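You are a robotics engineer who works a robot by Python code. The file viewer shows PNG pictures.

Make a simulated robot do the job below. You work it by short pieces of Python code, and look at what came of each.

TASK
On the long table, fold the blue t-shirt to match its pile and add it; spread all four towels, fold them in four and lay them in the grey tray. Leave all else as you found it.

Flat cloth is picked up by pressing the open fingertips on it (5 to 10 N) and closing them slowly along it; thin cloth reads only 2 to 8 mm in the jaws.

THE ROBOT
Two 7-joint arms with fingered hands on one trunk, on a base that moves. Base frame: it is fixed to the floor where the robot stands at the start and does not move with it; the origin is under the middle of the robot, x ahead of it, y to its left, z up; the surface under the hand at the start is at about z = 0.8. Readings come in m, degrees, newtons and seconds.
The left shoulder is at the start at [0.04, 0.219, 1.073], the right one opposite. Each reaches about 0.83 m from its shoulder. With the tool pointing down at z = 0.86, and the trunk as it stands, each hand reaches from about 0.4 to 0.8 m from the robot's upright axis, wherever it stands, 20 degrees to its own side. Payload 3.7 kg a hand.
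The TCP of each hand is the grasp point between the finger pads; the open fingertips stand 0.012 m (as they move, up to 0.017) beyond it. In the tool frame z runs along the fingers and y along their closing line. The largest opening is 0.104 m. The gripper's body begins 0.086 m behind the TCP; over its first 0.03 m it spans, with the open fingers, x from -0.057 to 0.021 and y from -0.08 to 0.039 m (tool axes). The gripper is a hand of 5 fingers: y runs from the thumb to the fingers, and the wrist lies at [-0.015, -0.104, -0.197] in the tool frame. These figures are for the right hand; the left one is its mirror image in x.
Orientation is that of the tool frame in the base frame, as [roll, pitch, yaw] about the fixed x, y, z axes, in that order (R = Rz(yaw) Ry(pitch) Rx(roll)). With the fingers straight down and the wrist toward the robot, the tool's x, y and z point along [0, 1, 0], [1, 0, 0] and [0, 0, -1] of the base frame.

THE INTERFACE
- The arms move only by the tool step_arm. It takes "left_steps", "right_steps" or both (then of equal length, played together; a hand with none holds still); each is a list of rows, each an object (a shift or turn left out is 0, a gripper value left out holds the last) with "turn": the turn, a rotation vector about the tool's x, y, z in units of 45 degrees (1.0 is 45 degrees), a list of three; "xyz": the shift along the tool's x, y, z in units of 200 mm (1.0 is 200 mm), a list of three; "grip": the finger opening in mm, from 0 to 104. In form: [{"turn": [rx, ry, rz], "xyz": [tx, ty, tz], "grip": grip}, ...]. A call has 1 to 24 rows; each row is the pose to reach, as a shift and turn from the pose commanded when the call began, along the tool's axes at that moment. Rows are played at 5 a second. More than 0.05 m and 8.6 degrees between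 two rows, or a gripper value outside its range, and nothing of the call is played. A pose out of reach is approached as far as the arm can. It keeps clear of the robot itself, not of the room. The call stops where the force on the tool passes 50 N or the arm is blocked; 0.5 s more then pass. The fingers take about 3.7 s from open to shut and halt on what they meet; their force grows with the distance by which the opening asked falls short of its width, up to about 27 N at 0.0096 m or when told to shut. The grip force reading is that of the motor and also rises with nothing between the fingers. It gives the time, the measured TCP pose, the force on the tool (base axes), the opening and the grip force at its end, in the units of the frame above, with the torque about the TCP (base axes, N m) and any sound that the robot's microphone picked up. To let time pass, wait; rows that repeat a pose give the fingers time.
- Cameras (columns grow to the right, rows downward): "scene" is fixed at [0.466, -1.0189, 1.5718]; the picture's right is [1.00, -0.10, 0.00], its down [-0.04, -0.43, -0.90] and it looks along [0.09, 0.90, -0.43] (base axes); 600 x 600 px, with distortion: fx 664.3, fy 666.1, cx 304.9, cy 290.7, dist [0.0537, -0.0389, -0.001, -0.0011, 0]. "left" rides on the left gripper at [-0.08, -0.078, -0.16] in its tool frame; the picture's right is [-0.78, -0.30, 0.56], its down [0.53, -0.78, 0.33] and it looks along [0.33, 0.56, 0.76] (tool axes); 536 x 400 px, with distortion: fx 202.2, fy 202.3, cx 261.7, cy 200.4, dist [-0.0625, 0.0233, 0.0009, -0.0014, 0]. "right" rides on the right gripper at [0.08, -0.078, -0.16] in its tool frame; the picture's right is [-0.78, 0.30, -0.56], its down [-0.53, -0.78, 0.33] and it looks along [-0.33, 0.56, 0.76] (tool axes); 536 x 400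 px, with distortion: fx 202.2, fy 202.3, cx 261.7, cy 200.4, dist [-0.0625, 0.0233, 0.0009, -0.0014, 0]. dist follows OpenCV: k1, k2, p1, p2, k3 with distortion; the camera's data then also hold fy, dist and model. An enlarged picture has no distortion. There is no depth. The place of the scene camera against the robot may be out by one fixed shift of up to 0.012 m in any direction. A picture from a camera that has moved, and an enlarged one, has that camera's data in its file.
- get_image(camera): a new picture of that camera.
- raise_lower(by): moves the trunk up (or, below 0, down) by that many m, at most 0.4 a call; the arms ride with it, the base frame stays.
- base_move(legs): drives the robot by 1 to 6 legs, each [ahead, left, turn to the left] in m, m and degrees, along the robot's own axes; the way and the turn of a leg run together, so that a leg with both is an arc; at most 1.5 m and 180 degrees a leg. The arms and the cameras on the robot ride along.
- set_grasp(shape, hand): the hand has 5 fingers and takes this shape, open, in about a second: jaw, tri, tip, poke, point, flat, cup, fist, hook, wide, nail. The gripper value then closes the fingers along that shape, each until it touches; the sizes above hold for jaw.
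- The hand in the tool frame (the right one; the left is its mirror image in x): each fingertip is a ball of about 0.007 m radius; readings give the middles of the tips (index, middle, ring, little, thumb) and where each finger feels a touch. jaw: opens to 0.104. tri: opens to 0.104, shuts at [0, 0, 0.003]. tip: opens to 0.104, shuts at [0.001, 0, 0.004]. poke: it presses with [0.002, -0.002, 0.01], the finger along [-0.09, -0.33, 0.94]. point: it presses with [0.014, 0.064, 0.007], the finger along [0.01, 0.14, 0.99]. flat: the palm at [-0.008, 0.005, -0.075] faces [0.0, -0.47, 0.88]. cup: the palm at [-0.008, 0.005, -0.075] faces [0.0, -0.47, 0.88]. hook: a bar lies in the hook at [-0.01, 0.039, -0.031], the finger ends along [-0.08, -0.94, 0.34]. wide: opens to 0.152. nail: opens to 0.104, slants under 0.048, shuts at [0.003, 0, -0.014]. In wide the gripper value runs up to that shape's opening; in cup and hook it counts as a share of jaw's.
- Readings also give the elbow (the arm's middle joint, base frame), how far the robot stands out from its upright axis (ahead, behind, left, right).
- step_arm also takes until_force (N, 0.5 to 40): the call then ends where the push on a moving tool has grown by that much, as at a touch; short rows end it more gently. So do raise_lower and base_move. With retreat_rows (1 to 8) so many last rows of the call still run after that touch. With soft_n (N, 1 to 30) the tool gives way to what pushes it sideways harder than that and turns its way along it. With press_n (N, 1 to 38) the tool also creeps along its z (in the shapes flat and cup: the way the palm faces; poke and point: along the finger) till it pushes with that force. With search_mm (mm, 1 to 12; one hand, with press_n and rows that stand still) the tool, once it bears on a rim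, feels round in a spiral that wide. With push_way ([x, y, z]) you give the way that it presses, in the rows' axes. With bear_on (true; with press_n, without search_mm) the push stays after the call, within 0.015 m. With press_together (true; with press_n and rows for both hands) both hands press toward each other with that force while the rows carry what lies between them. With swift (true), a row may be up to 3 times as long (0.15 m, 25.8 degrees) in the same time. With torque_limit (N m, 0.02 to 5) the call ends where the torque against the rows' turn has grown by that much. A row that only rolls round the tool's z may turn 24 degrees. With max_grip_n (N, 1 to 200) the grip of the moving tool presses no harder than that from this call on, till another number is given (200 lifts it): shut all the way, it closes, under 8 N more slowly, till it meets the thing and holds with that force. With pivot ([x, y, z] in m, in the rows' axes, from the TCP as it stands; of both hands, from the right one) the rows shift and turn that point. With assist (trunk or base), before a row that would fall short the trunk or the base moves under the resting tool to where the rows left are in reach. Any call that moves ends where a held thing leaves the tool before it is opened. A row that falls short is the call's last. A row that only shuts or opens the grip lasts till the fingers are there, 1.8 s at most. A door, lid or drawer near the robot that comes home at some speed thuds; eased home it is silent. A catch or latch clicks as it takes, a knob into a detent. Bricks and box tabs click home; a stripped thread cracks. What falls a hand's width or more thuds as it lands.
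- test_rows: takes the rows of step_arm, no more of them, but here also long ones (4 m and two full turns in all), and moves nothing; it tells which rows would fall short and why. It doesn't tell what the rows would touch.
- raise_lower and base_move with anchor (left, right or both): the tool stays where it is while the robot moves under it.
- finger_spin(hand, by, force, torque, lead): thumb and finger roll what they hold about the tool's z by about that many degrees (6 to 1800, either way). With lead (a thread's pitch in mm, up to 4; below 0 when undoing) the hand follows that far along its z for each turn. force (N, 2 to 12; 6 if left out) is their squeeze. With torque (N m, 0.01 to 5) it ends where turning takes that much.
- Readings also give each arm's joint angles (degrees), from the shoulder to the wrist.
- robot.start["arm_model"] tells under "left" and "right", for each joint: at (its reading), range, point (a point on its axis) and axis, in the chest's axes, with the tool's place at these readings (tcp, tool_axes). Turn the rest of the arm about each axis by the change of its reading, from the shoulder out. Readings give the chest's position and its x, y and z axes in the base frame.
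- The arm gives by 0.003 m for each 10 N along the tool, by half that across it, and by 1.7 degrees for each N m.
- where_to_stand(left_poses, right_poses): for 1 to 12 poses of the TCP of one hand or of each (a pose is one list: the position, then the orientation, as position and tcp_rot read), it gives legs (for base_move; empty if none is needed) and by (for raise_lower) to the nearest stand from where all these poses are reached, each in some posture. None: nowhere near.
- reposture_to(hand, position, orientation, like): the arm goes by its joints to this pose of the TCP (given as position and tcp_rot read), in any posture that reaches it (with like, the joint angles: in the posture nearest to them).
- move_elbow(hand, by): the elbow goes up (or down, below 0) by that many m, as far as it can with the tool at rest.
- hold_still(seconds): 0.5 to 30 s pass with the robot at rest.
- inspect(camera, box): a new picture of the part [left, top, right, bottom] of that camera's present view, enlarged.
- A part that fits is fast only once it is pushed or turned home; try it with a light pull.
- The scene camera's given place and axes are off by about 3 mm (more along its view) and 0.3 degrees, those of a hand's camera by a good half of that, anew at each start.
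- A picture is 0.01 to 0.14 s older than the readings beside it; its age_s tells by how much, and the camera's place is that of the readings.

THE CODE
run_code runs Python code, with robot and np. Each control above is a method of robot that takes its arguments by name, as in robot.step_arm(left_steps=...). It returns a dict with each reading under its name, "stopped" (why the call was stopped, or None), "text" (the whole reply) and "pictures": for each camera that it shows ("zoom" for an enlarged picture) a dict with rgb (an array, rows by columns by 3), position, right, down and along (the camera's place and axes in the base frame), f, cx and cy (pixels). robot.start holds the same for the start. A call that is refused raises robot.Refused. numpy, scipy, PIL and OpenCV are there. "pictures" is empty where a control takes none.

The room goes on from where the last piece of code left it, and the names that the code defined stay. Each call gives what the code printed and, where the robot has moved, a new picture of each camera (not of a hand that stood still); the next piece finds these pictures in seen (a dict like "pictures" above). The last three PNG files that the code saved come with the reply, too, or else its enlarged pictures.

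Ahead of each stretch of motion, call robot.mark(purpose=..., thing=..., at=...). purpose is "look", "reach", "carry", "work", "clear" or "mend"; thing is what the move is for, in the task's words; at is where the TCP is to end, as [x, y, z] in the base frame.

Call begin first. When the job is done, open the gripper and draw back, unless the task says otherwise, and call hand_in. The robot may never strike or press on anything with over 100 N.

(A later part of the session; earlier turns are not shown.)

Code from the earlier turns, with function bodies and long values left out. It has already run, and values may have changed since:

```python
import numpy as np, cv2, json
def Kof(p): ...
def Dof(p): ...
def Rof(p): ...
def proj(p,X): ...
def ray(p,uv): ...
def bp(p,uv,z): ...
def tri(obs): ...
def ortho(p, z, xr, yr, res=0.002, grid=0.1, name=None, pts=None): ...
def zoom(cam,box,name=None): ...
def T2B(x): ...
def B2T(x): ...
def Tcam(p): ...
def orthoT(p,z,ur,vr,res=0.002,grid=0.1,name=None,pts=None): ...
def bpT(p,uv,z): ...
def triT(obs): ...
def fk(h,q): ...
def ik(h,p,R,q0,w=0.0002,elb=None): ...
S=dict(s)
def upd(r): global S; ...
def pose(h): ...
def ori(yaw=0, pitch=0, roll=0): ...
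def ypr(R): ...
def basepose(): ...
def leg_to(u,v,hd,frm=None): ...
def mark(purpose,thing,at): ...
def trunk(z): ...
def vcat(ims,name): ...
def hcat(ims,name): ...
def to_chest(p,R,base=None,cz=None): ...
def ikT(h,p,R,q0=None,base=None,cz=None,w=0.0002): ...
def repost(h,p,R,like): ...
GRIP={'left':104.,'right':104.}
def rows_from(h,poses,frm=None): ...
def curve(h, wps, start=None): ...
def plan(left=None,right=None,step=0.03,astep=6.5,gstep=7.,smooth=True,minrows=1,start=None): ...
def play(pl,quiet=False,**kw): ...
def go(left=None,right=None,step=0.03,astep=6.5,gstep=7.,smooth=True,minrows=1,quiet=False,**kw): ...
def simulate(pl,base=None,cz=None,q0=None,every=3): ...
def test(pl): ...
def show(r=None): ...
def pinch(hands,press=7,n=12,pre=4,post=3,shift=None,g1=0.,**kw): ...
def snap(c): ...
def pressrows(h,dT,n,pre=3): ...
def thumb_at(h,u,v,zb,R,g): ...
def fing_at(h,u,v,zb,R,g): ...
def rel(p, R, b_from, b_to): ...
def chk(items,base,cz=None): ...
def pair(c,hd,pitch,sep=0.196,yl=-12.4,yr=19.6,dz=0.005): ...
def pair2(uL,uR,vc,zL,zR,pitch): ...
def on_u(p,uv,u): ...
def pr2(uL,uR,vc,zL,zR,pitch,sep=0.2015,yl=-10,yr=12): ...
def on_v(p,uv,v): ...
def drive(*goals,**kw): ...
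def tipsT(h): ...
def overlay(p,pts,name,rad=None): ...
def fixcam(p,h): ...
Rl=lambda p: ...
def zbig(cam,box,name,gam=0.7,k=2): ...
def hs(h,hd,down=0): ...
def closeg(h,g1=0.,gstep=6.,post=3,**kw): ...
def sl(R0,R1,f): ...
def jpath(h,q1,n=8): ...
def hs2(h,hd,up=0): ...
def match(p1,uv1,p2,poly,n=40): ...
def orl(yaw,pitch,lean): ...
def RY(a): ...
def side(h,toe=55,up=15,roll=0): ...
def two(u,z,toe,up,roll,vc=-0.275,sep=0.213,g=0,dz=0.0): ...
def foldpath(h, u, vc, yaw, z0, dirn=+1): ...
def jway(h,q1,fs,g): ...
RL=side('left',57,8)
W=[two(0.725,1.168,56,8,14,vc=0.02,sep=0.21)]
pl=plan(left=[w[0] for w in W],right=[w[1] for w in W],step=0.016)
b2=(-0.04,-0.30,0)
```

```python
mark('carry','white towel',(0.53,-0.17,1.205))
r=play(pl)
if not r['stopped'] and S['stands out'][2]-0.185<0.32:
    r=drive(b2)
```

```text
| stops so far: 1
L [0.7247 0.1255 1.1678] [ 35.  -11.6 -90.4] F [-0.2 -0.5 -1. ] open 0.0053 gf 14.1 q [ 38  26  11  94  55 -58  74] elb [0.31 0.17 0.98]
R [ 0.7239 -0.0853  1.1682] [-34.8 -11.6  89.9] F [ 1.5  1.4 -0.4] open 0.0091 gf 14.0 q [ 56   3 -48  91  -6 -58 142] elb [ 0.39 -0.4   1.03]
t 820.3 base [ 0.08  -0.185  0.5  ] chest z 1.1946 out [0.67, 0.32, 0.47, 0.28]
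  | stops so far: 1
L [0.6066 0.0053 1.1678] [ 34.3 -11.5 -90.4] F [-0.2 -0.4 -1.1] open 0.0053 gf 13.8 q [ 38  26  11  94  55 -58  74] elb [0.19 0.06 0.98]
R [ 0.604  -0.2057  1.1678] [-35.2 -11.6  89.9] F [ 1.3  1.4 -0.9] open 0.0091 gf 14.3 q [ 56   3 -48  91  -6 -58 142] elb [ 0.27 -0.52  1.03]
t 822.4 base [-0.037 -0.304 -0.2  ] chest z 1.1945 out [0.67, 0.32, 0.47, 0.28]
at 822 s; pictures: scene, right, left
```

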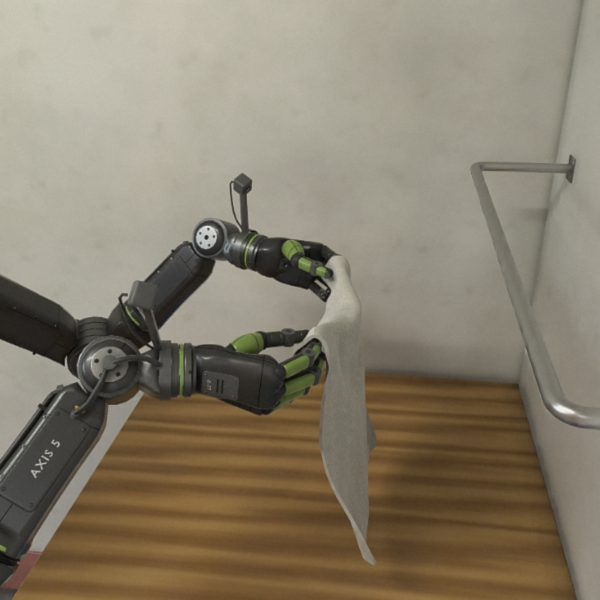

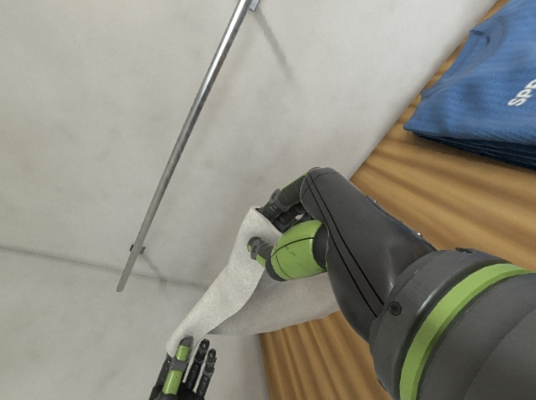

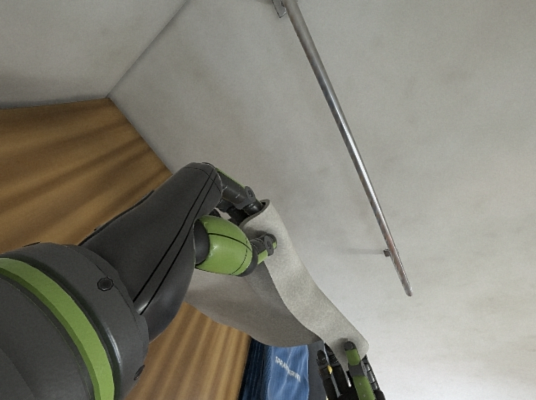

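```python
def foldpath2(h,u,vc,yaw,z0):
    s=-1 if h=='left' else 1
    off=0.006 if h=='right' else 0
    P=[(0,z0,0),(0.015,0.88,8),(0.04,0.94,17),(0.06,0.955,22),(0.048,0.922,29),(0.018,0.887,34),(-0.017,0.851,38),(-0.07,0.828,40)]
    return [((u,vc+a,b-(off if i>0 else 0)),ori(yaw,s*c)) for i,(a,b,c) in enumerate(P)]
for vc in (-0.2,):
 for b in [(0.03,-0.29,0),(0.0,-0.26,-20),(0.02,-0.28,-10)]:
  print('BASE',b,vc)
  for h,u,yaw,q0 in [('left',0.61,-90,[57,28,-50,60,85,-72,-59]),('right',0.305,90,[61,18,-88,110,72,-56,-18])]:
    q=np.array(q0,float)
    for i,(p,R) in enumerate(foldpath2(h,u,vc,yaw,0.815)):
        q,e,a,pts=ikT(h,p,R,q,b)
        if i in (0,3,5,7): print('  ',h[0],np.round(p,3),np.round(q).astype(int),'elb',np.round(pts[3],2),'wr',np.round(pts[5],2),round(e,4),round(a,1))
s1=snap('scene');zs=zbig('scene',[260,330,440,600],'a.png',k=1.4)
```

```text
BASE (0.03, -0.29, 0) -0.2
   l [ 0.61  -0.2    0.815] [ 60  14 -53  42  86 -74 -76] elb [ 0.35 -0.01  1.05] wr [ 0.62 -0.1   1.01] 0.0 0.0
   l [ 0.61  -0.14   0.955] [ 75  19 -61  56  77 -94 -57] elb [0.37 0.02 1.13] wr [ 0.62 -0.12  1.18] 0.0 0.0
   l [ 0.61  -0.182  0.887] [ 73   7 -69  46  68 -90 -54] elb [ 0.38 -0.05  1.11] wr [ 0.62 -0.21  1.11] 0.0 0.0
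   l [ 0.61  -0.27   0.828] [ 74 -20 -81   8  71 -77 -62] elb [ 0.35 -0.19  1.12] wr [ 0.61 -0.31  1.05] 0.0062 2.0
   r [ 0.305 -0.2    0.815] [ 51  20 -87 113  52 -57   1] elb [ 0.31 -0.6   1.01] wr [ 0.32 -0.3   1.01] 0.0 0.0
   r [ 0.305 -0.14   0.949] [ 53  19 -76 122  56 -48   4] elb [ 0.32 -0.59  1.02] wr [ 0.32 -0.31  1.09] 0.0 0.0
   r [ 0.305 -0.182  0.881] [ 47  34 -86 118  69 -18 -21] elb [ 0.27 -0.67  1.01] wr [ 0.32 -0.38  0.99] 0.0 0.0
   r [ 0.305 -0.27   0.822] [ 19  44 -62 110 117 -32 -87] elb [ 0.16 -0.71  0.97] wr [ 0.32 -0.48  0.91] 0.0 0.0
BASE (0.0, -0.26, -20) -0.2
   l [ 0.61  -0.2    0.815] [ 49  39 -46  62  89 -70 -65] elb [0.37 0.04 1.04] wr [ 0.62 -0.1   1.01] 0.0 0.0
   l [ 0.61  -0.14   0.955] [ 67  44 -53  73  79 -94 -48] elb [0.4  0.06 1.11] wr [ 0.62 -0.12  1.18] 0.0 0.0
   l [ 0.61  -0.182  0.887] [ 67  33 -62  65  68 -92 -44] elb [ 0.41 -0.01  1.09] wr [ 0.62 -0.21  1.11] 0.0 0.0
   l [ 0.61  -0.27   0.828] [ 69  12 -68  39  62 -86 -45] elb [ 0.41 -0.12  1.09] wr [ 0.62 -0.32  1.05] 0.0 0.0
   r [ 0.305 -0.2    0.815] [ 58   5 -92  97  71 -54 -22] elb [ 0.21 -0.58  1.03] wr [ 0.32 -0.3   1.01] 0.0 0.0
   r [ 0.305 -0.14   0.949] [ 59   5 -79 104  81 -48 -23] elb [ 0.22 -0.58  1.03] wr [ 0.32 -0.31  1.09] 0.0 0.0
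   r [ 0.305 -0.182  0.881] [ 42  15 -74 100  97 -43 -57] elb [ 0.14 -0.61  0.97] wr [ 0.32 -0.38  0.99] 0.0 0.0
   r [ 0.305 -0.27   0.822] [ 30  23 -63  90 114 -55 -86] elb [ 0.07 -0.63  0.94] wr [ 0.32 -0.48  0.91] 0.0 0.0
BASE (0.02, -0.28, -10) -0.2
   l [ 0.61  -0.2    0.815] [ 54  28 -50  56  87 -72 -69] elb [0.36 0.02 1.04] wr [ 0.62 -0.1   1.01] 0.0 0.0
   l [ 0.61  -0.14   0.955] [ 71  33 -57  68  78 -94 -51] elb [0.39 0.04 1.12] wr [ 0.62 -0.12  1.18] 0.0 0.0
   l [ 0.61  -0.182  0.887] [ 70  22 -66  59  68 -92 -47] elb [ 0.4  -0.02  1.1 ] wr [ 0.62 -0.21  1.11] 0.0 0.0
   l [ 0.61  -0.27   0.828] [ 71  -1 -72  29  62 -84 -50] elb [ 0.39 -0.15  1.1 ] wr [ 0.62 -0.32  1.05] 0.0 0.0
   r [ 0.305 -0.2    0.815] [ 55  12 -90 106  60 -55  -9] elb [ 0.27 -0.59  1.02] wr [ 0.32 -0.3   1.01] 0.0 0.0
   r [ 0.305 -0.14   0.949] [ 57  12 -79 114  67 -47  -8] elb [ 0.27 -0.59  1.03] wr [ 0.32 -0.31  1.09] 0.0 0.0
   r [ 0.305 -0.182  0.881] [ 41  24 -77 110  86 -32 -44] elb [ 0.2  -0.65  0.97] wr [ 0.32 -0.38  0.99] 0.0 0.0
   r [ 0.305 -0.27   0.822] [ 24  33 -61 102 113 -44 -84] elb [ 0.11 -0.68  0.95] wr [ 0.32 -0.48  0.91] 0.0 0.0
at 825 s; pictures: a.png
```

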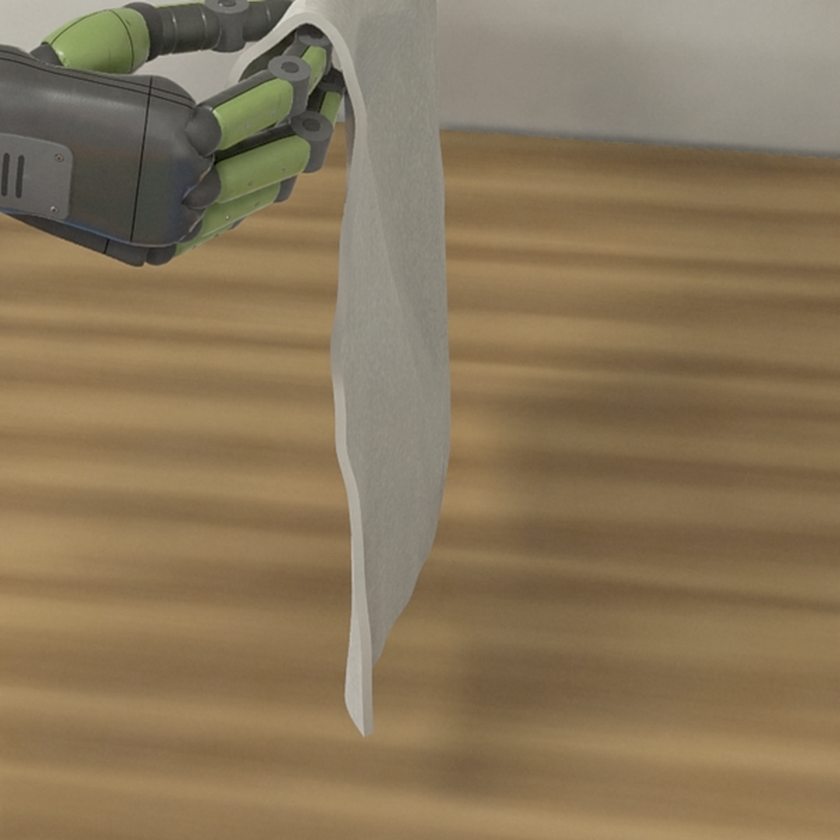

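```python
print(on_v(fixcam(zs,'right'),np.array([[366,735]])/1.4,-0.235))
vc=-0.25;sp=0.214
mark('work','white towel',(0.297,vc,0.828))
W=[two(0.605,1.195,55,6,28,vc=-0.16,sep=sp),two(0.62,1.195,55,4,43,vc=-0.23,sep=sp),two(0.64,1.175,55,2,52,vc=vc,sep=sp),two(0.628,1.143,55,0,56,vc=vc,sep=sp),two(0.57,1.095,55,0,62,vc=vc,sep=sp)]
pl=plan(left=[w[0] for w in W],right=[w[1] for w in W],step=0.014);simulate(pl,every=4);test(pl)
```

```text
[[ 0.6394 -0.235   0.8453]]
l 0 [ 0.606 -0.002  1.173] [ 39  26  10  95  53 -61  77] elb [0.2  0.06 0.99] 
l 4 [ 0.605 -0.039  1.193] [ 47  25   3  97  44 -75  90] elb [0.23 0.05 1.01] 
l 8 [ 0.613 -0.102  1.195] [ 58  21  -6  92  38 -90 101] elb [0.27 0.03 1.05] 
l 12 [ 0.638 -0.143  1.164] [ 69  15 -13  73  37 -99 102] elb [ 0.3  -0.01  1.1 ] 
l 16 [ 0.606 -0.143  1.117] [  63   16  -13   79   40 -104  105] elb [0.29 0.   1.07] 
l 20 [ 0.57  -0.143  1.095] [  58   18  -13   88   42 -108  109] elb [0.27 0.01 1.05] 
r 0 [ 0.604 -0.214  1.173] [ 57   3 -47  92  -2 -60 141] elb [ 0.28 -0.53  1.03] 
r 4 [ 0.605 -0.253  1.193] [ 62   7 -42  95  13 -71 135] elb [ 0.29 -0.55  1.06] 
r 8 [ 0.613 -0.316  1.195] [ 67  12 -35  91  31 -83 128] elb [ 0.3  -0.58  1.09] 
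r 12 [ 0.638 -0.357  1.164] [ 74  11 -31  72  43 -91 118] elb [ 0.31 -0.57  1.13] 
r 16 [ 0.606 -0.357  1.117] [ 68  13 -32  78  45 -96 121] elb [ 0.3  -0.58  1.1 ] 
r 20 [ 0.57  -0.357  1.095] [  63   15  -31   87   47 -100  125] elb [ 0.29 -0.59  1.07] 
every row is in reach
left fingertips at the last pose, as now bent (base frame): [[0.532, -0.274, 1.088], [0.517, -0.27, 1.081], [0.499, -0.266, 1.077], [0.486, -0.252, 1.076], [0.519, -0.277, 1.098]]
right fingertips at the last pose, as now bent (base frame): [[0.477, -0.487, 1.088], [0.463, -0.483, 1.08], [0.447, -0.48, 1.077], [0.429, -0.487, 1.075], [0.469, -0.478, 1.098]]
at 826 s; pictures: scene
```

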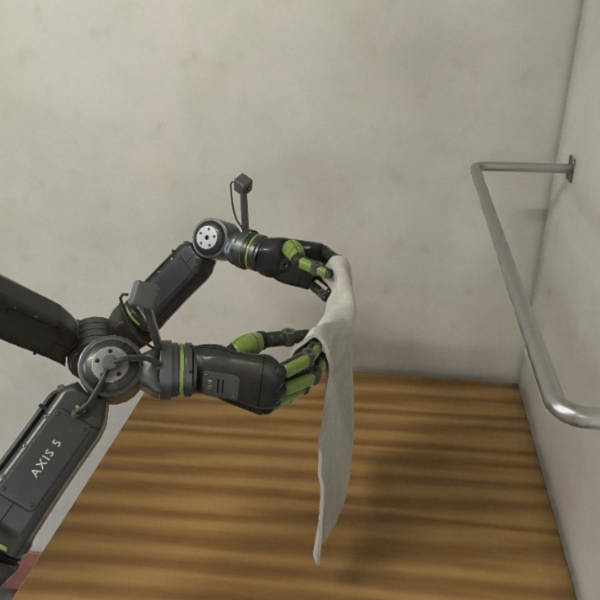

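```python
W=[two(0.607,1.19,55,6,28,vc=-0.16,sep=sp),two(0.625,1.19,55,4,43,vc=-0.23,sep=sp),two(0.645,1.17,55,2,52,vc=vc,sep=sp),two(0.632,1.138,55,0,56,vc=vc,sep=sp),two(0.565,1.085,55,0,62,vc=vc,sep=sp)]
r=go(left=[w[0] for w in W],right=[w[1] for w in W],step=0.014)
s1=snap('scene');z=zbig('scene',[220,380,460,600],'a.png',k=1.5)
```

```text
| stops so far: 1
L [ 0.5653 -0.1432  1.0847] [ 56.7 -46.4 -42.5] F [-0.2 -0.8 -1.5] open 0.0053 gf 13.9 q [  56   20  -15   90   45 -107  112] elb [0.26 0.02 1.05]
R [ 0.5651 -0.3575  1.0845] [-56.  -46.1  42.9] F [ 0.9  2.6 -2. ] open 0.0088 gf 14.3 q [ 64  19 -36  89  50 -97 128] elb [ 0.28 -0.61  1.08]
t 832.4 base [-0.037 -0.304 -0.2  ] chest z 1.1947 out [0.63, 0.32, 0.39, 0.38]
at 832 s; pictures: scene, right, left, a.png
```

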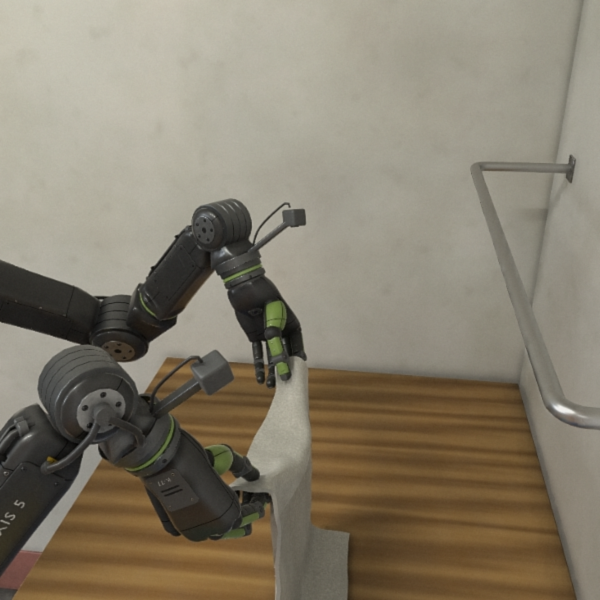

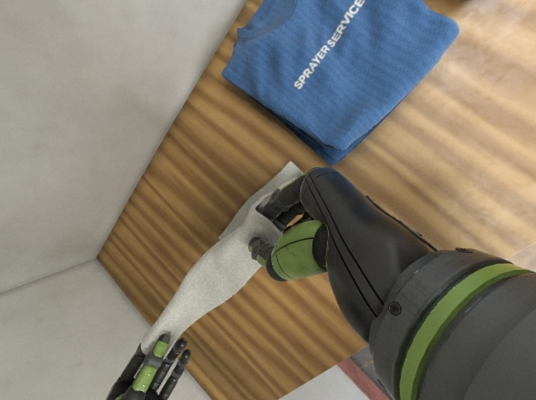

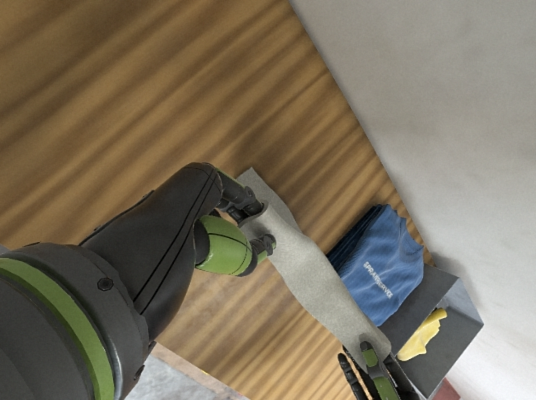

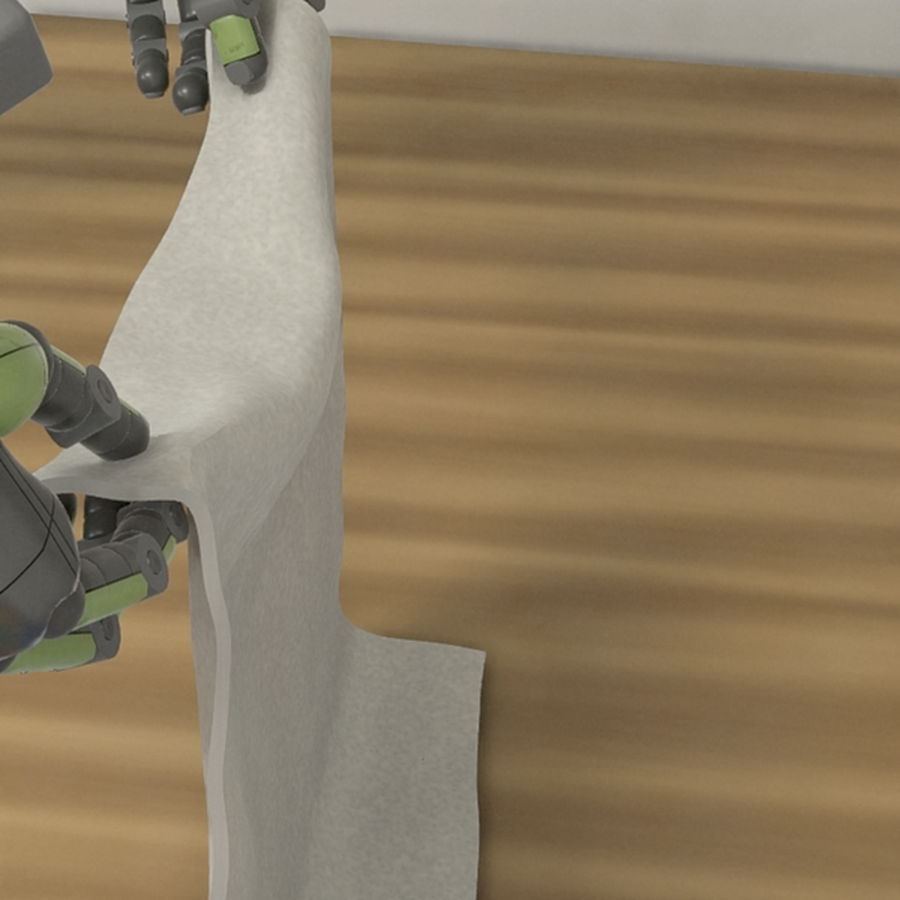

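```python
print(bpT(z,np.array([[486,652],[477,890]])/1.5,0.80))
print(bpT(seen['right'],np.array([[218,238],[290,161]]),0.797),bpT(seen['left'],np.array([[251,167]]),0.80))
W2=[two(0.48,1.012,55,0,68,vc=vc,sep=0.216),two(0.39,0.918,55,0,76,vc=vc,sep=0.216),two(0.33,0.855,55,0,80,dz=0.005,vc=vc,sep=0.216),two(0.298,0.826,55,0,82,dz=0.007,vc=vc,sep=0.216)]
r=go(left=[w[0] for w in W2],right=[w[1] for w in W2],step=0.02)
s1=snap('scene');z=zbig('scene',[60,400,380,600],'a.png',k=1.5)
```

```text
[[ 0.6555 -0.1116  0.8   ]
 [ 0.6614 -0.2278  0.8   ]]
[[ 0.6464 -0.1338  0.797 ]
 [ 0.6346 -0.4106  0.797 ]] [[ 0.6551 -0.1269  0.8   ]]
  | stops so far: 1
L [ 0.2994 -0.1402  0.8308] [ 78.1 -54.3 -14.3] F [-0.2 -0.5 -1.2] open 0.0053 gf 13.7 q [  2  46 -22 127  53 -85 130] elb [0.03 0.14 0.97]
R [ 0.2974 -0.3556  0.8271] [-79.1 -54.2  13.8] F [ 0.7  2.6 -1.8] open 0.0088 gf 13.9 q [ 16  33 -43 126  41 -91 146] elb [ 0.09 -0.68  0.94]
t 839.2 base [-0.037 -0.304 -0.2  ] chest z 1.1944 out [0.36, 0.32, 0.52, 0.46]
at 839 s; pictures: scene, right, left, a.png
```

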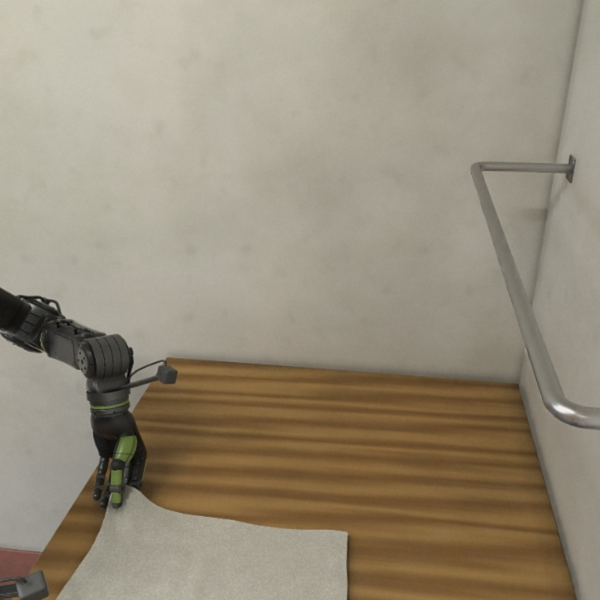

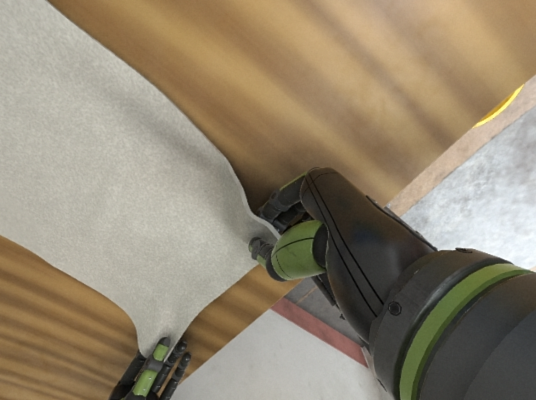

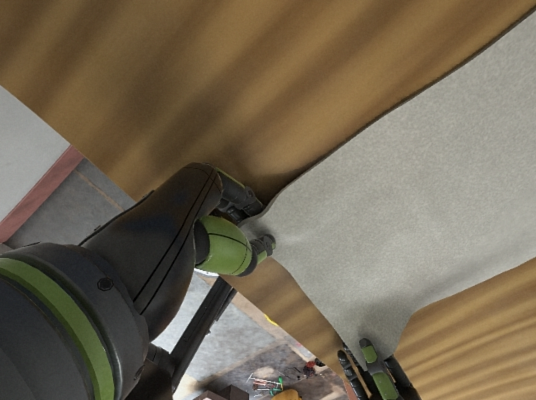

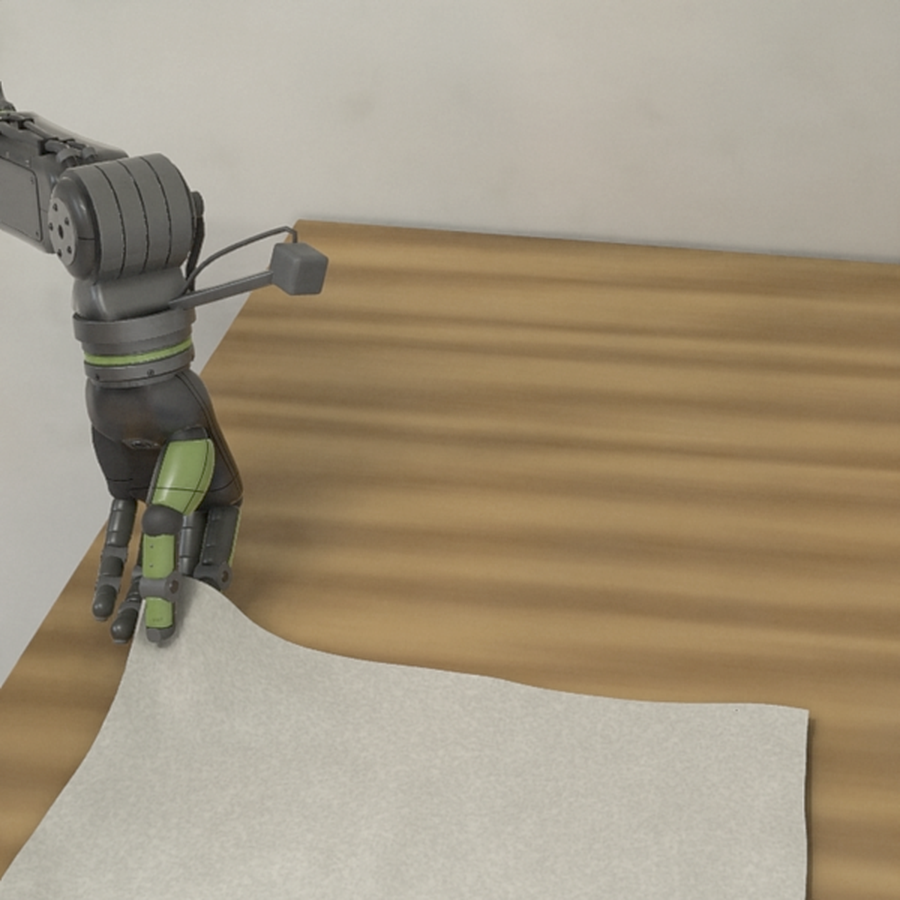

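```python
mark('clear','white towel',(0.32,vc,0.93))
GRIP['left']=5.;GRIP['right']=9.
pL,RLc=pose('left');pR,RRc=pose('right')
L=[(pL+[0,0.002,0.002],RLc,22),(pL+[0,0.025,0.003],RLc,26),(pL+[0.0,0.05,0.013],RLc,30),((0.32,-0.088,0.93),side('left',60,0,82),40)]
R_=[(pR+[0,-0.002,0.0],RRc,22),(pR+[0,-0.025,0.001],RRc,26),(pR+[0.0,-0.05,0.011],RRc,30),((0.32,-0.412,0.93),side('right',60,0,82),40)]
r=go(left=L,right=R_,step=0.016,gstep=4.5,max_grip_n=200)
s1=snap('scene');pl0=snap('left');pr0=snap('right')
A=orthoT(fixcam(s1,'left'),0.802,(0.2,0.8),(-0.5,0.0),0.001,0.05)
B=orthoT(pl0,0.802,(0.2,0.8),(-0.5,0.0),0.001,0.05)
C=orthoT(pr0,0.795,(0.2,0.8),(-0.5,0.0),0.001,0.05)
hcat([A,B,C],'a.png')
```

```text
| stops so far: 1
L [ 0.3204 -0.0879  0.93  ] [ 76.7 -58.8 -15.2] F [-0.1 -0.7 -1.6] open 0.0381 gf 0.0 q [  8  58  -8 127  78 -89 128] elb [0.05 0.18 1.03]
R [ 0.3208 -0.4121  0.9298] [-76.4 -59.1  15.5] F [ 0.9  2.6 -2.2] open 0.0381 gf 0.1 q [ 24  44 -29 131  66 -95 144] elb [ 0.11 -0.73  0.99]
t 842.8 base [-0.037 -0.304 -0.2  ] chest z 1.194 out [0.39, 0.32, 0.57, 0.51]
at 843 s; pictures: scene, right, left, a.png
```

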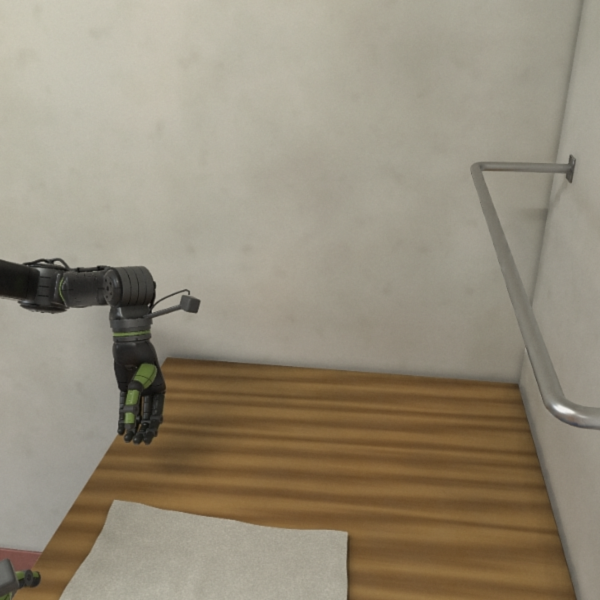

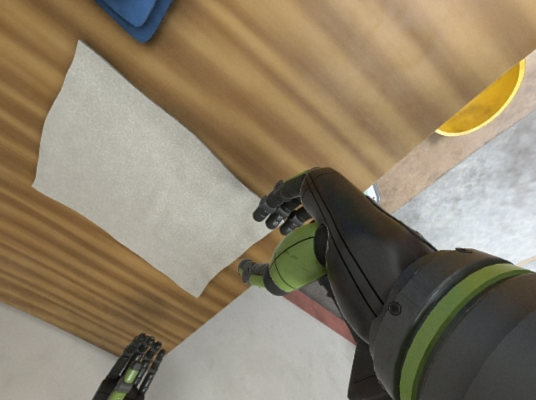

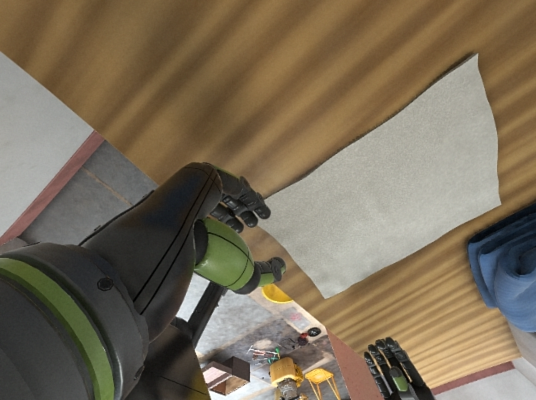

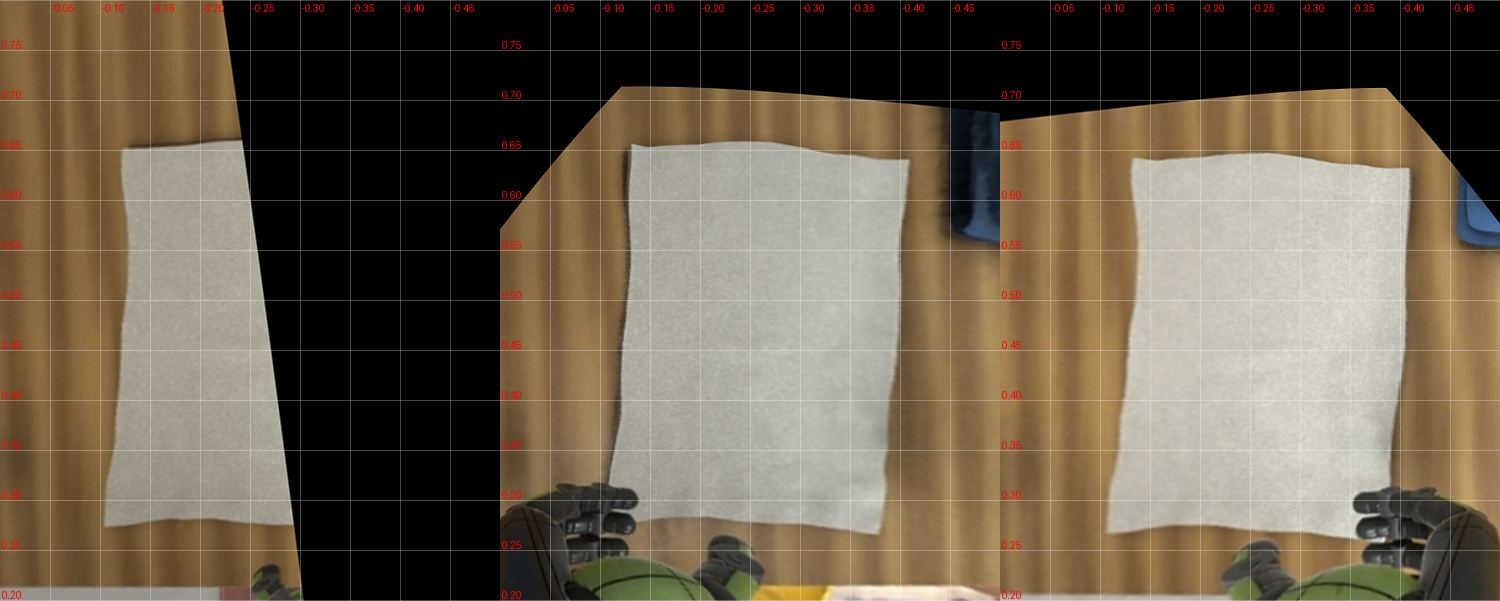

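```python
mark('reach','white towel',(0.61,-0.264,0.85))
r=drive((0.0,-0.275,-20))
RLf=ori(-92.7,0);RRf=ori(87.3,0)
L=[((0.50,-0.18,0.935),ori(-10,-8),50),((0.592,-0.24,0.90),ori(-70,-2),58),((0.61,-0.264,0.855),RLf,58)]
R_=[((0.34,-0.41,0.935),ori(-15,-8),50),((0.318,-0.285,0.90),ori(55,-2),58),((0.308,-0.244,0.85),RRf,58)]
pl=plan(left=L,right=R_,step=0.03,astep=7.5)
simulate(pl,every=5)
```

```text
| stops so far: 1
L [ 0.4077 -0.1962  0.9305] [ 56.4 -58.7 -15.3] F [-0.6 -0.5 -1.5] open 0.0381 gf 0.0 q [  8  58  -8 127  78 -89 128] elb [0.24 0.15 1.03]
R [ 0.2968 -0.5005  0.9296] [-96.3 -59.1  15.7] F [ 1.9  2.1 -2.1] open 0.0381 gf 0.0 q [ 24  44 -29 131  66 -95 144] elb [-0.01 -0.73  0.99]
t 844.4 base [ -0.003  -0.275 -20.4  ] chest z 1.1939 out [0.39, 0.32, 0.57, 0.51]
l 0 [ 0.41  -0.194  0.931] [ 10  58  -9 127  77 -90 125] elb [0.25 0.15 1.03] 
l 5 [ 0.426 -0.187  0.933] [ 19  58 -17 125  72 -96 111] elb [0.28 0.14 1.04] 
l 10 [ 0.451 -0.182  0.935] [ 30  56 -26 123  62 -99  91] elb [0.3  0.12 1.04] 
l 15 [ 0.488 -0.18   0.935] [ 38  55 -36 123  49 -97  66] elb [0.32 0.11 1.05] 
l 20 [ 0.537 -0.195  0.928] [ 41  55 -38 113  54 -78  28] elb [0.33 0.11 1.06] 
l 25 [ 0.584 -0.232  0.907] [ 46  46 -39  92  69 -71 -14] elb [0.35 0.06 1.04] 
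l 30 [ 0.603 -0.253  0.881] [ 49  38 -39  75  78 -74 -43] elb [0.37 0.02 1.04] 
l 34 [ 0.61  -0.264  0.855] [ 52  33 -40  63  82 -77 -61] elb [ 0.38 -0.01  1.04] 
r 0 [ 0.3   -0.499  0.93 ] [ 26  43 -30 130  65 -96 142] elb [-0.   -0.73  0.99] 
r 5 [ 0.316 -0.487  0.933] [  36   39  -40  127   60 -101  127] elb [ 0.05 -0.73  1.  ] 
r 10 [ 0.331 -0.463  0.934] [  48   32  -52  125   53 -106  109] elb [ 0.1  -0.71  1.02] 
r 15 [ 0.339 -0.424  0.935] [  59   23  -69  124   43 -107   88] elb [ 0.17 -0.68  1.05] 
r 20 [ 0.335 -0.365  0.928] [ 62  20 -77 125  42 -92  62] elb [ 0.18 -0.67  1.06] 
r 25 [ 0.321 -0.299  0.907] [ 62  17 -82 120  48 -73  33] elb [ 0.19 -0.66  1.05] 
r 30 [ 0.313 -0.263  0.879] [ 62  13 -85 111  61 -62   3] elb [ 0.2  -0.64  1.05] 
r 34 [ 0.308 -0.244  0.85 ] [ 60  10 -87 103  72 -59 -20] elb [ 0.2  -0.62  1.04]
at 844 s; pictures: scene, right, left
```

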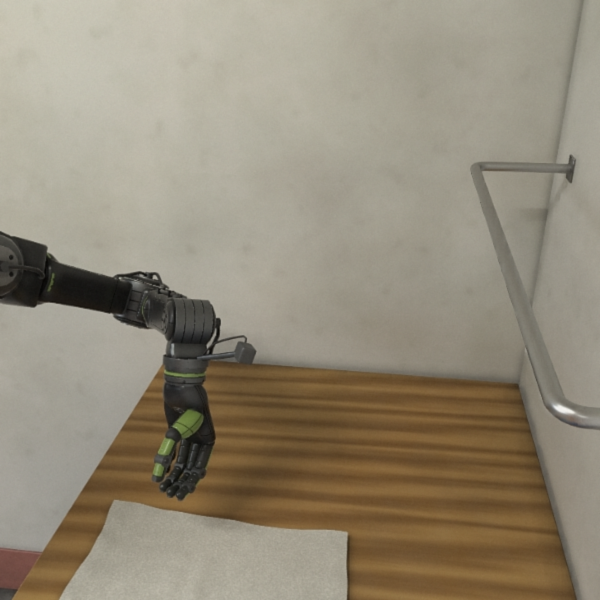

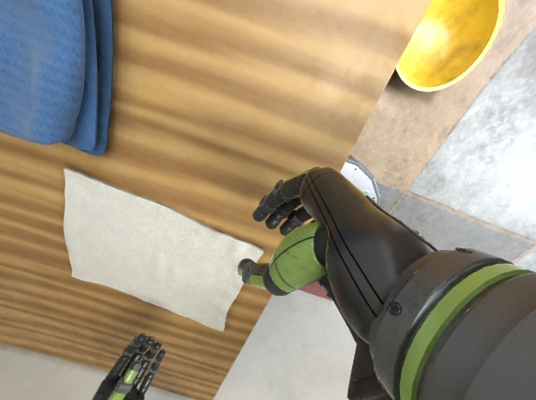

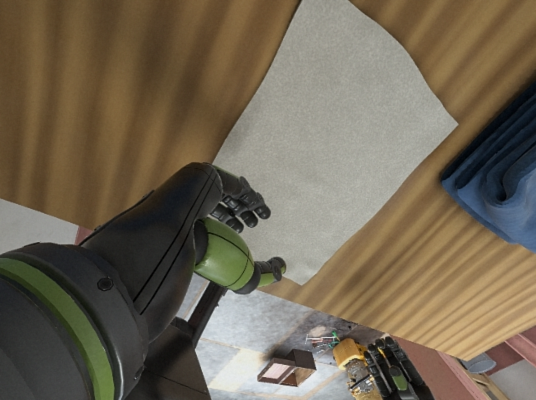

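```python
r=play(pl)
B=orthoT(snap('left'),0.802,(0.2,0.8),(-0.5,0.0),0.001,0.05,pts=None)
C=orthoT(snap('right'),0.795,(0.2,0.8),(-0.5,0.0),0.001,0.05)
hcat([B,C],'a.png')
```

```text
| stops so far: 1
L [ 0.61   -0.2641  0.8552] [-92.7   0.3   0.1] F [0.3 0.4 0. ] open 0.0567 gf 0.1 q [ 53  34 -43  64  84 -75 -60] elb [ 0.38 -0.    1.04]
R [ 0.3071 -0.2432  0.8502] [87.6 -0.   0. ] F [1.3 0.5 1.8] open 0.0556 gf 0.1 q [ 67  10 -94 103  76 -51 -16] elb [ 0.22 -0.63  1.07]
t 853.2 base [ -0.003  -0.275 -20.4  ] chest z 1.194 out [0.64, 0.32, 0.46, 0.3]
at 853 s; pictures: scene, right, left, a.png
```

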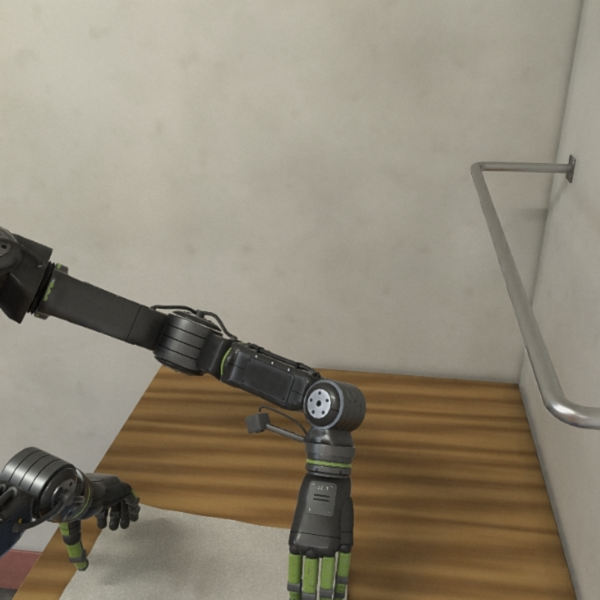

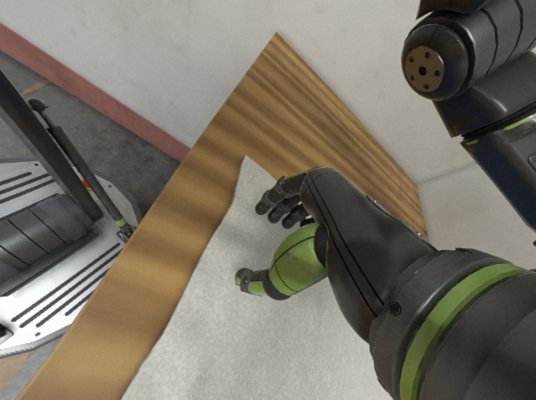

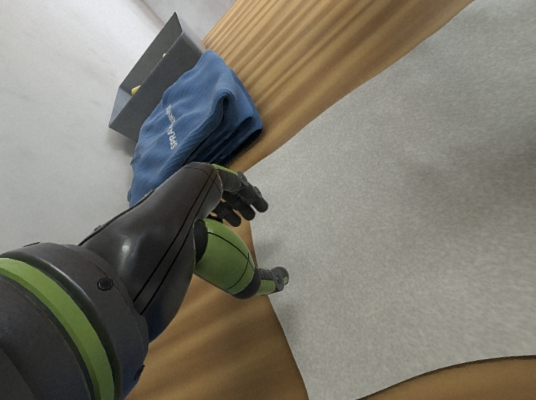

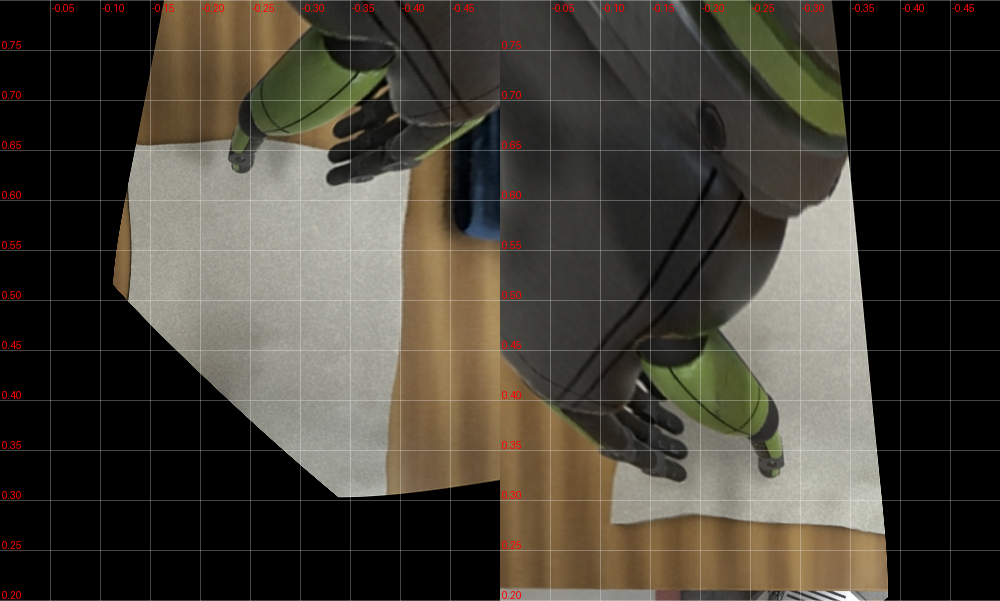

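```python
mark('reach','white towel',(0.612,-0.265,0.815))
r=go(left=[((0.612,-0.265,0.82),RLf,58)],right=[((0.311,-0.245,0.813),RRf,58)],step=0.012,quiet=True)
r=pinch(['left','right'],press=7,n=11,max_grip_n=14)
pl0=snap('left');pr0=snap('right')
B=orthoT(pl0,0.802,(0.2,0.8),(-0.5,0.0),0.001,0.05)
C=orthoT(pr0,0.795,(0.2,0.8),(-0.5,0.0),0.001,0.05)
hcat([B,C],'a.png')
```

```text
| left_mean force: [-0.07, -0.63, 5.95]
  | right_mean force: [2.03, 0.16, 6.1]
  | stops so far: 1
L [ 0.6124 -0.2668  0.8097] [-92.6   0.2   0.2] F [-0.1 -0.7  7.8] open 0.0112 gf 13.8 q [ 51  31 -43  56  84 -71 -66] elb [ 0.37 -0.02  1.03]
R [ 0.3117 -0.2457  0.8067] [87.   0.3  0.1] F [1.8 0.8 7.6] open 0.0143 gf 13.6 q [ 63   9 -97  98  74 -48 -21] elb [ 0.21 -0.62  1.05]
t 861.1 base [ -0.003  -0.275 -20.4  ] chest z 1.1938 out [0.64, 0.32, 0.45, 0.3]
at 861 s; pictures: scene, right, left, a.png
```

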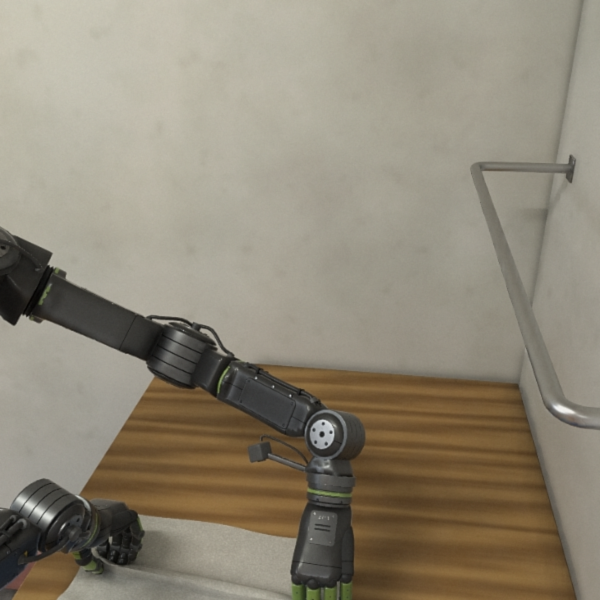

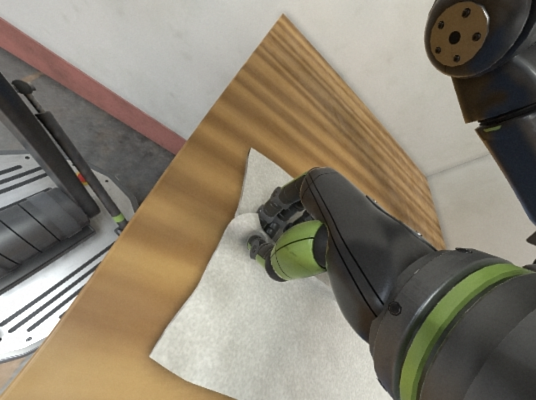

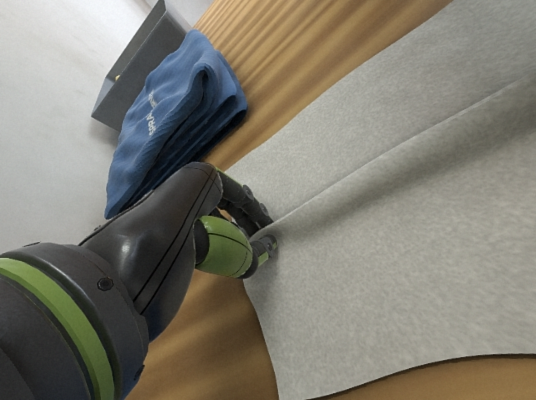

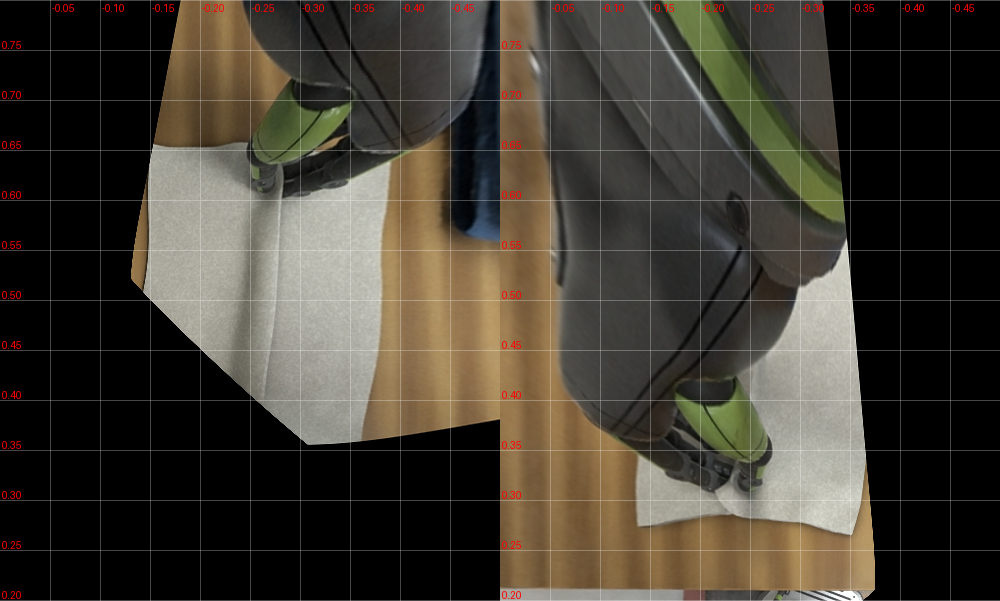

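```python
mark('work','white towel',(0.46,-0.33,0.827))
L=[((0.613,-0.258,0.865),ori(-92,-4),0),((0.613,-0.225,0.93),ori(-91,-13),0),((0.613,-0.20,0.96),ori(-90,-21),0)]
R_=[((0.311,-0.24,0.86),ori(88,5),0),((0.31,-0.218,0.924),ori(89,17),0),((0.31,-0.20,0.954),ori(90,26),0)]
pl=plan(left=L,right=R_,step=0.02);simulate(pl,every=4)
r=play(pl)
zs=zbig('scene',[20,400,400,600],'a.png',k=1.6)
P=[(0.012,0.925,31),(0.042,0.889,36),(0.077,0.853,40),(0.107,0.831,42),(0.128,0.828,42)]
L=[((0.613,-0.20-a,b),ori(-90,-(c-5)),0) for a,b,c in P]
R_=[((0.311,-0.20-a,b-0.006),ori(90,c),0) for a,b,c in P]
pl=plan(left=L,right=R_,step=0.016);simulate(pl,every=4);test(pl)
```

```text
l 0 [ 0.613 -0.266  0.823] [ 52  31 -44  58  83 -73 -64] elb [ 0.38 -0.02  1.03] 
l 4 [ 0.613 -0.242  0.902] [ 59  36 -46  67  79 -83 -52] elb [ 0.39 -0.    1.07] 
l 8 [ 0.613 -0.2    0.96 ] [ 68  38 -50  70  75 -96 -46] elb [0.41 0.   1.11] 
r 0 [ 0.312 -0.245  0.819] [ 63  10 -96  99  76 -48 -22] elb [ 0.21 -0.62  1.05] 
r 4 [ 0.31  -0.23   0.896] [ 65  13 -88 105  84 -47 -25] elb [ 0.21 -0.64  1.06] 
r 8 [ 0.31  -0.2    0.954] [ 61  14 -81 107  94 -42 -34] elb [ 0.2  -0.64  1.05] 
  | stops so far: 1
L [ 0.6131 -0.1993  0.956 ] [-90.1 -21.3   0.1] F [-1.2  0.1 -0.6] open 0.008 gf 14.4 q [ 67  38 -49  70  74 -96 -46] elb [0.4 0.  1.1]
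R [ 0.3084 -0.1992  0.9513] [90.1 25.6 -0.2] F [ 2.7 -0.2  1.4] open 0.0101 gf 14.2 q [ 62  14 -81 108  93 -42 -33] elb [ 0.2  -0.64  1.05]
t 864.2 base [ -0.003  -0.275 -20.4  ] chest z 1.193 out [0.63, 0.32, 0.48, 0.33]
l 0 [ 0.613 -0.202  0.946] [ 67  37 -50  69  73 -95 -46] elb [ 0.41 -0.    1.1 ] 
l 4 [ 0.613 -0.237  0.895] [ 67  28 -57  61  66 -93 -44] elb [ 0.41 -0.05  1.09] 
l 8 [ 0.613 -0.294  0.838] [ 69  13 -65  41  63 -86 -46] elb [ 0.41 -0.13  1.09] 
l 11 [ 0.613 -0.328  0.828] [ 71   3 -66  24  62 -82 -50] elb [ 0.4  -0.19  1.1 ] 
r 0 [ 0.309 -0.202  0.941] [ 59  15 -81 106  95 -41 -38] elb [ 0.19 -0.64  1.04] 
r 4 [ 0.311 -0.237  0.889] [ 45  20 -74 100 107 -44 -64] elb [ 0.13 -0.65  0.98] 
r 8 [ 0.311 -0.294  0.832] [ 34  24 -65  89 119 -55 -87] elb [ 0.08 -0.66  0.95] 
r 11 [ 0.311 -0.328  0.822] [ 32  27 -62  86 123 -60 -93] elb [ 0.07 -0.67  0.95] 
every row is in reach
left fingertips at the last pose, as now bent (base frame): [[0.509, -0.467, 0.819], [0.526, -0.473, 0.82], [0.543, -0.475, 0.824], [0.555, -0.487, 0.832], [0.517, -0.458, 0.831]]
right fingertips at the last pose, as now bent (base frame): [[0.222, -0.378, 0.828], [0.239, -0.382, 0.828], [0.254, -0.392, 0.827], [0.266, -0.403, 0.837], [0.222, -0.394, 0.82]]
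at 865 s; pictures: scene, right, left, a.png
```

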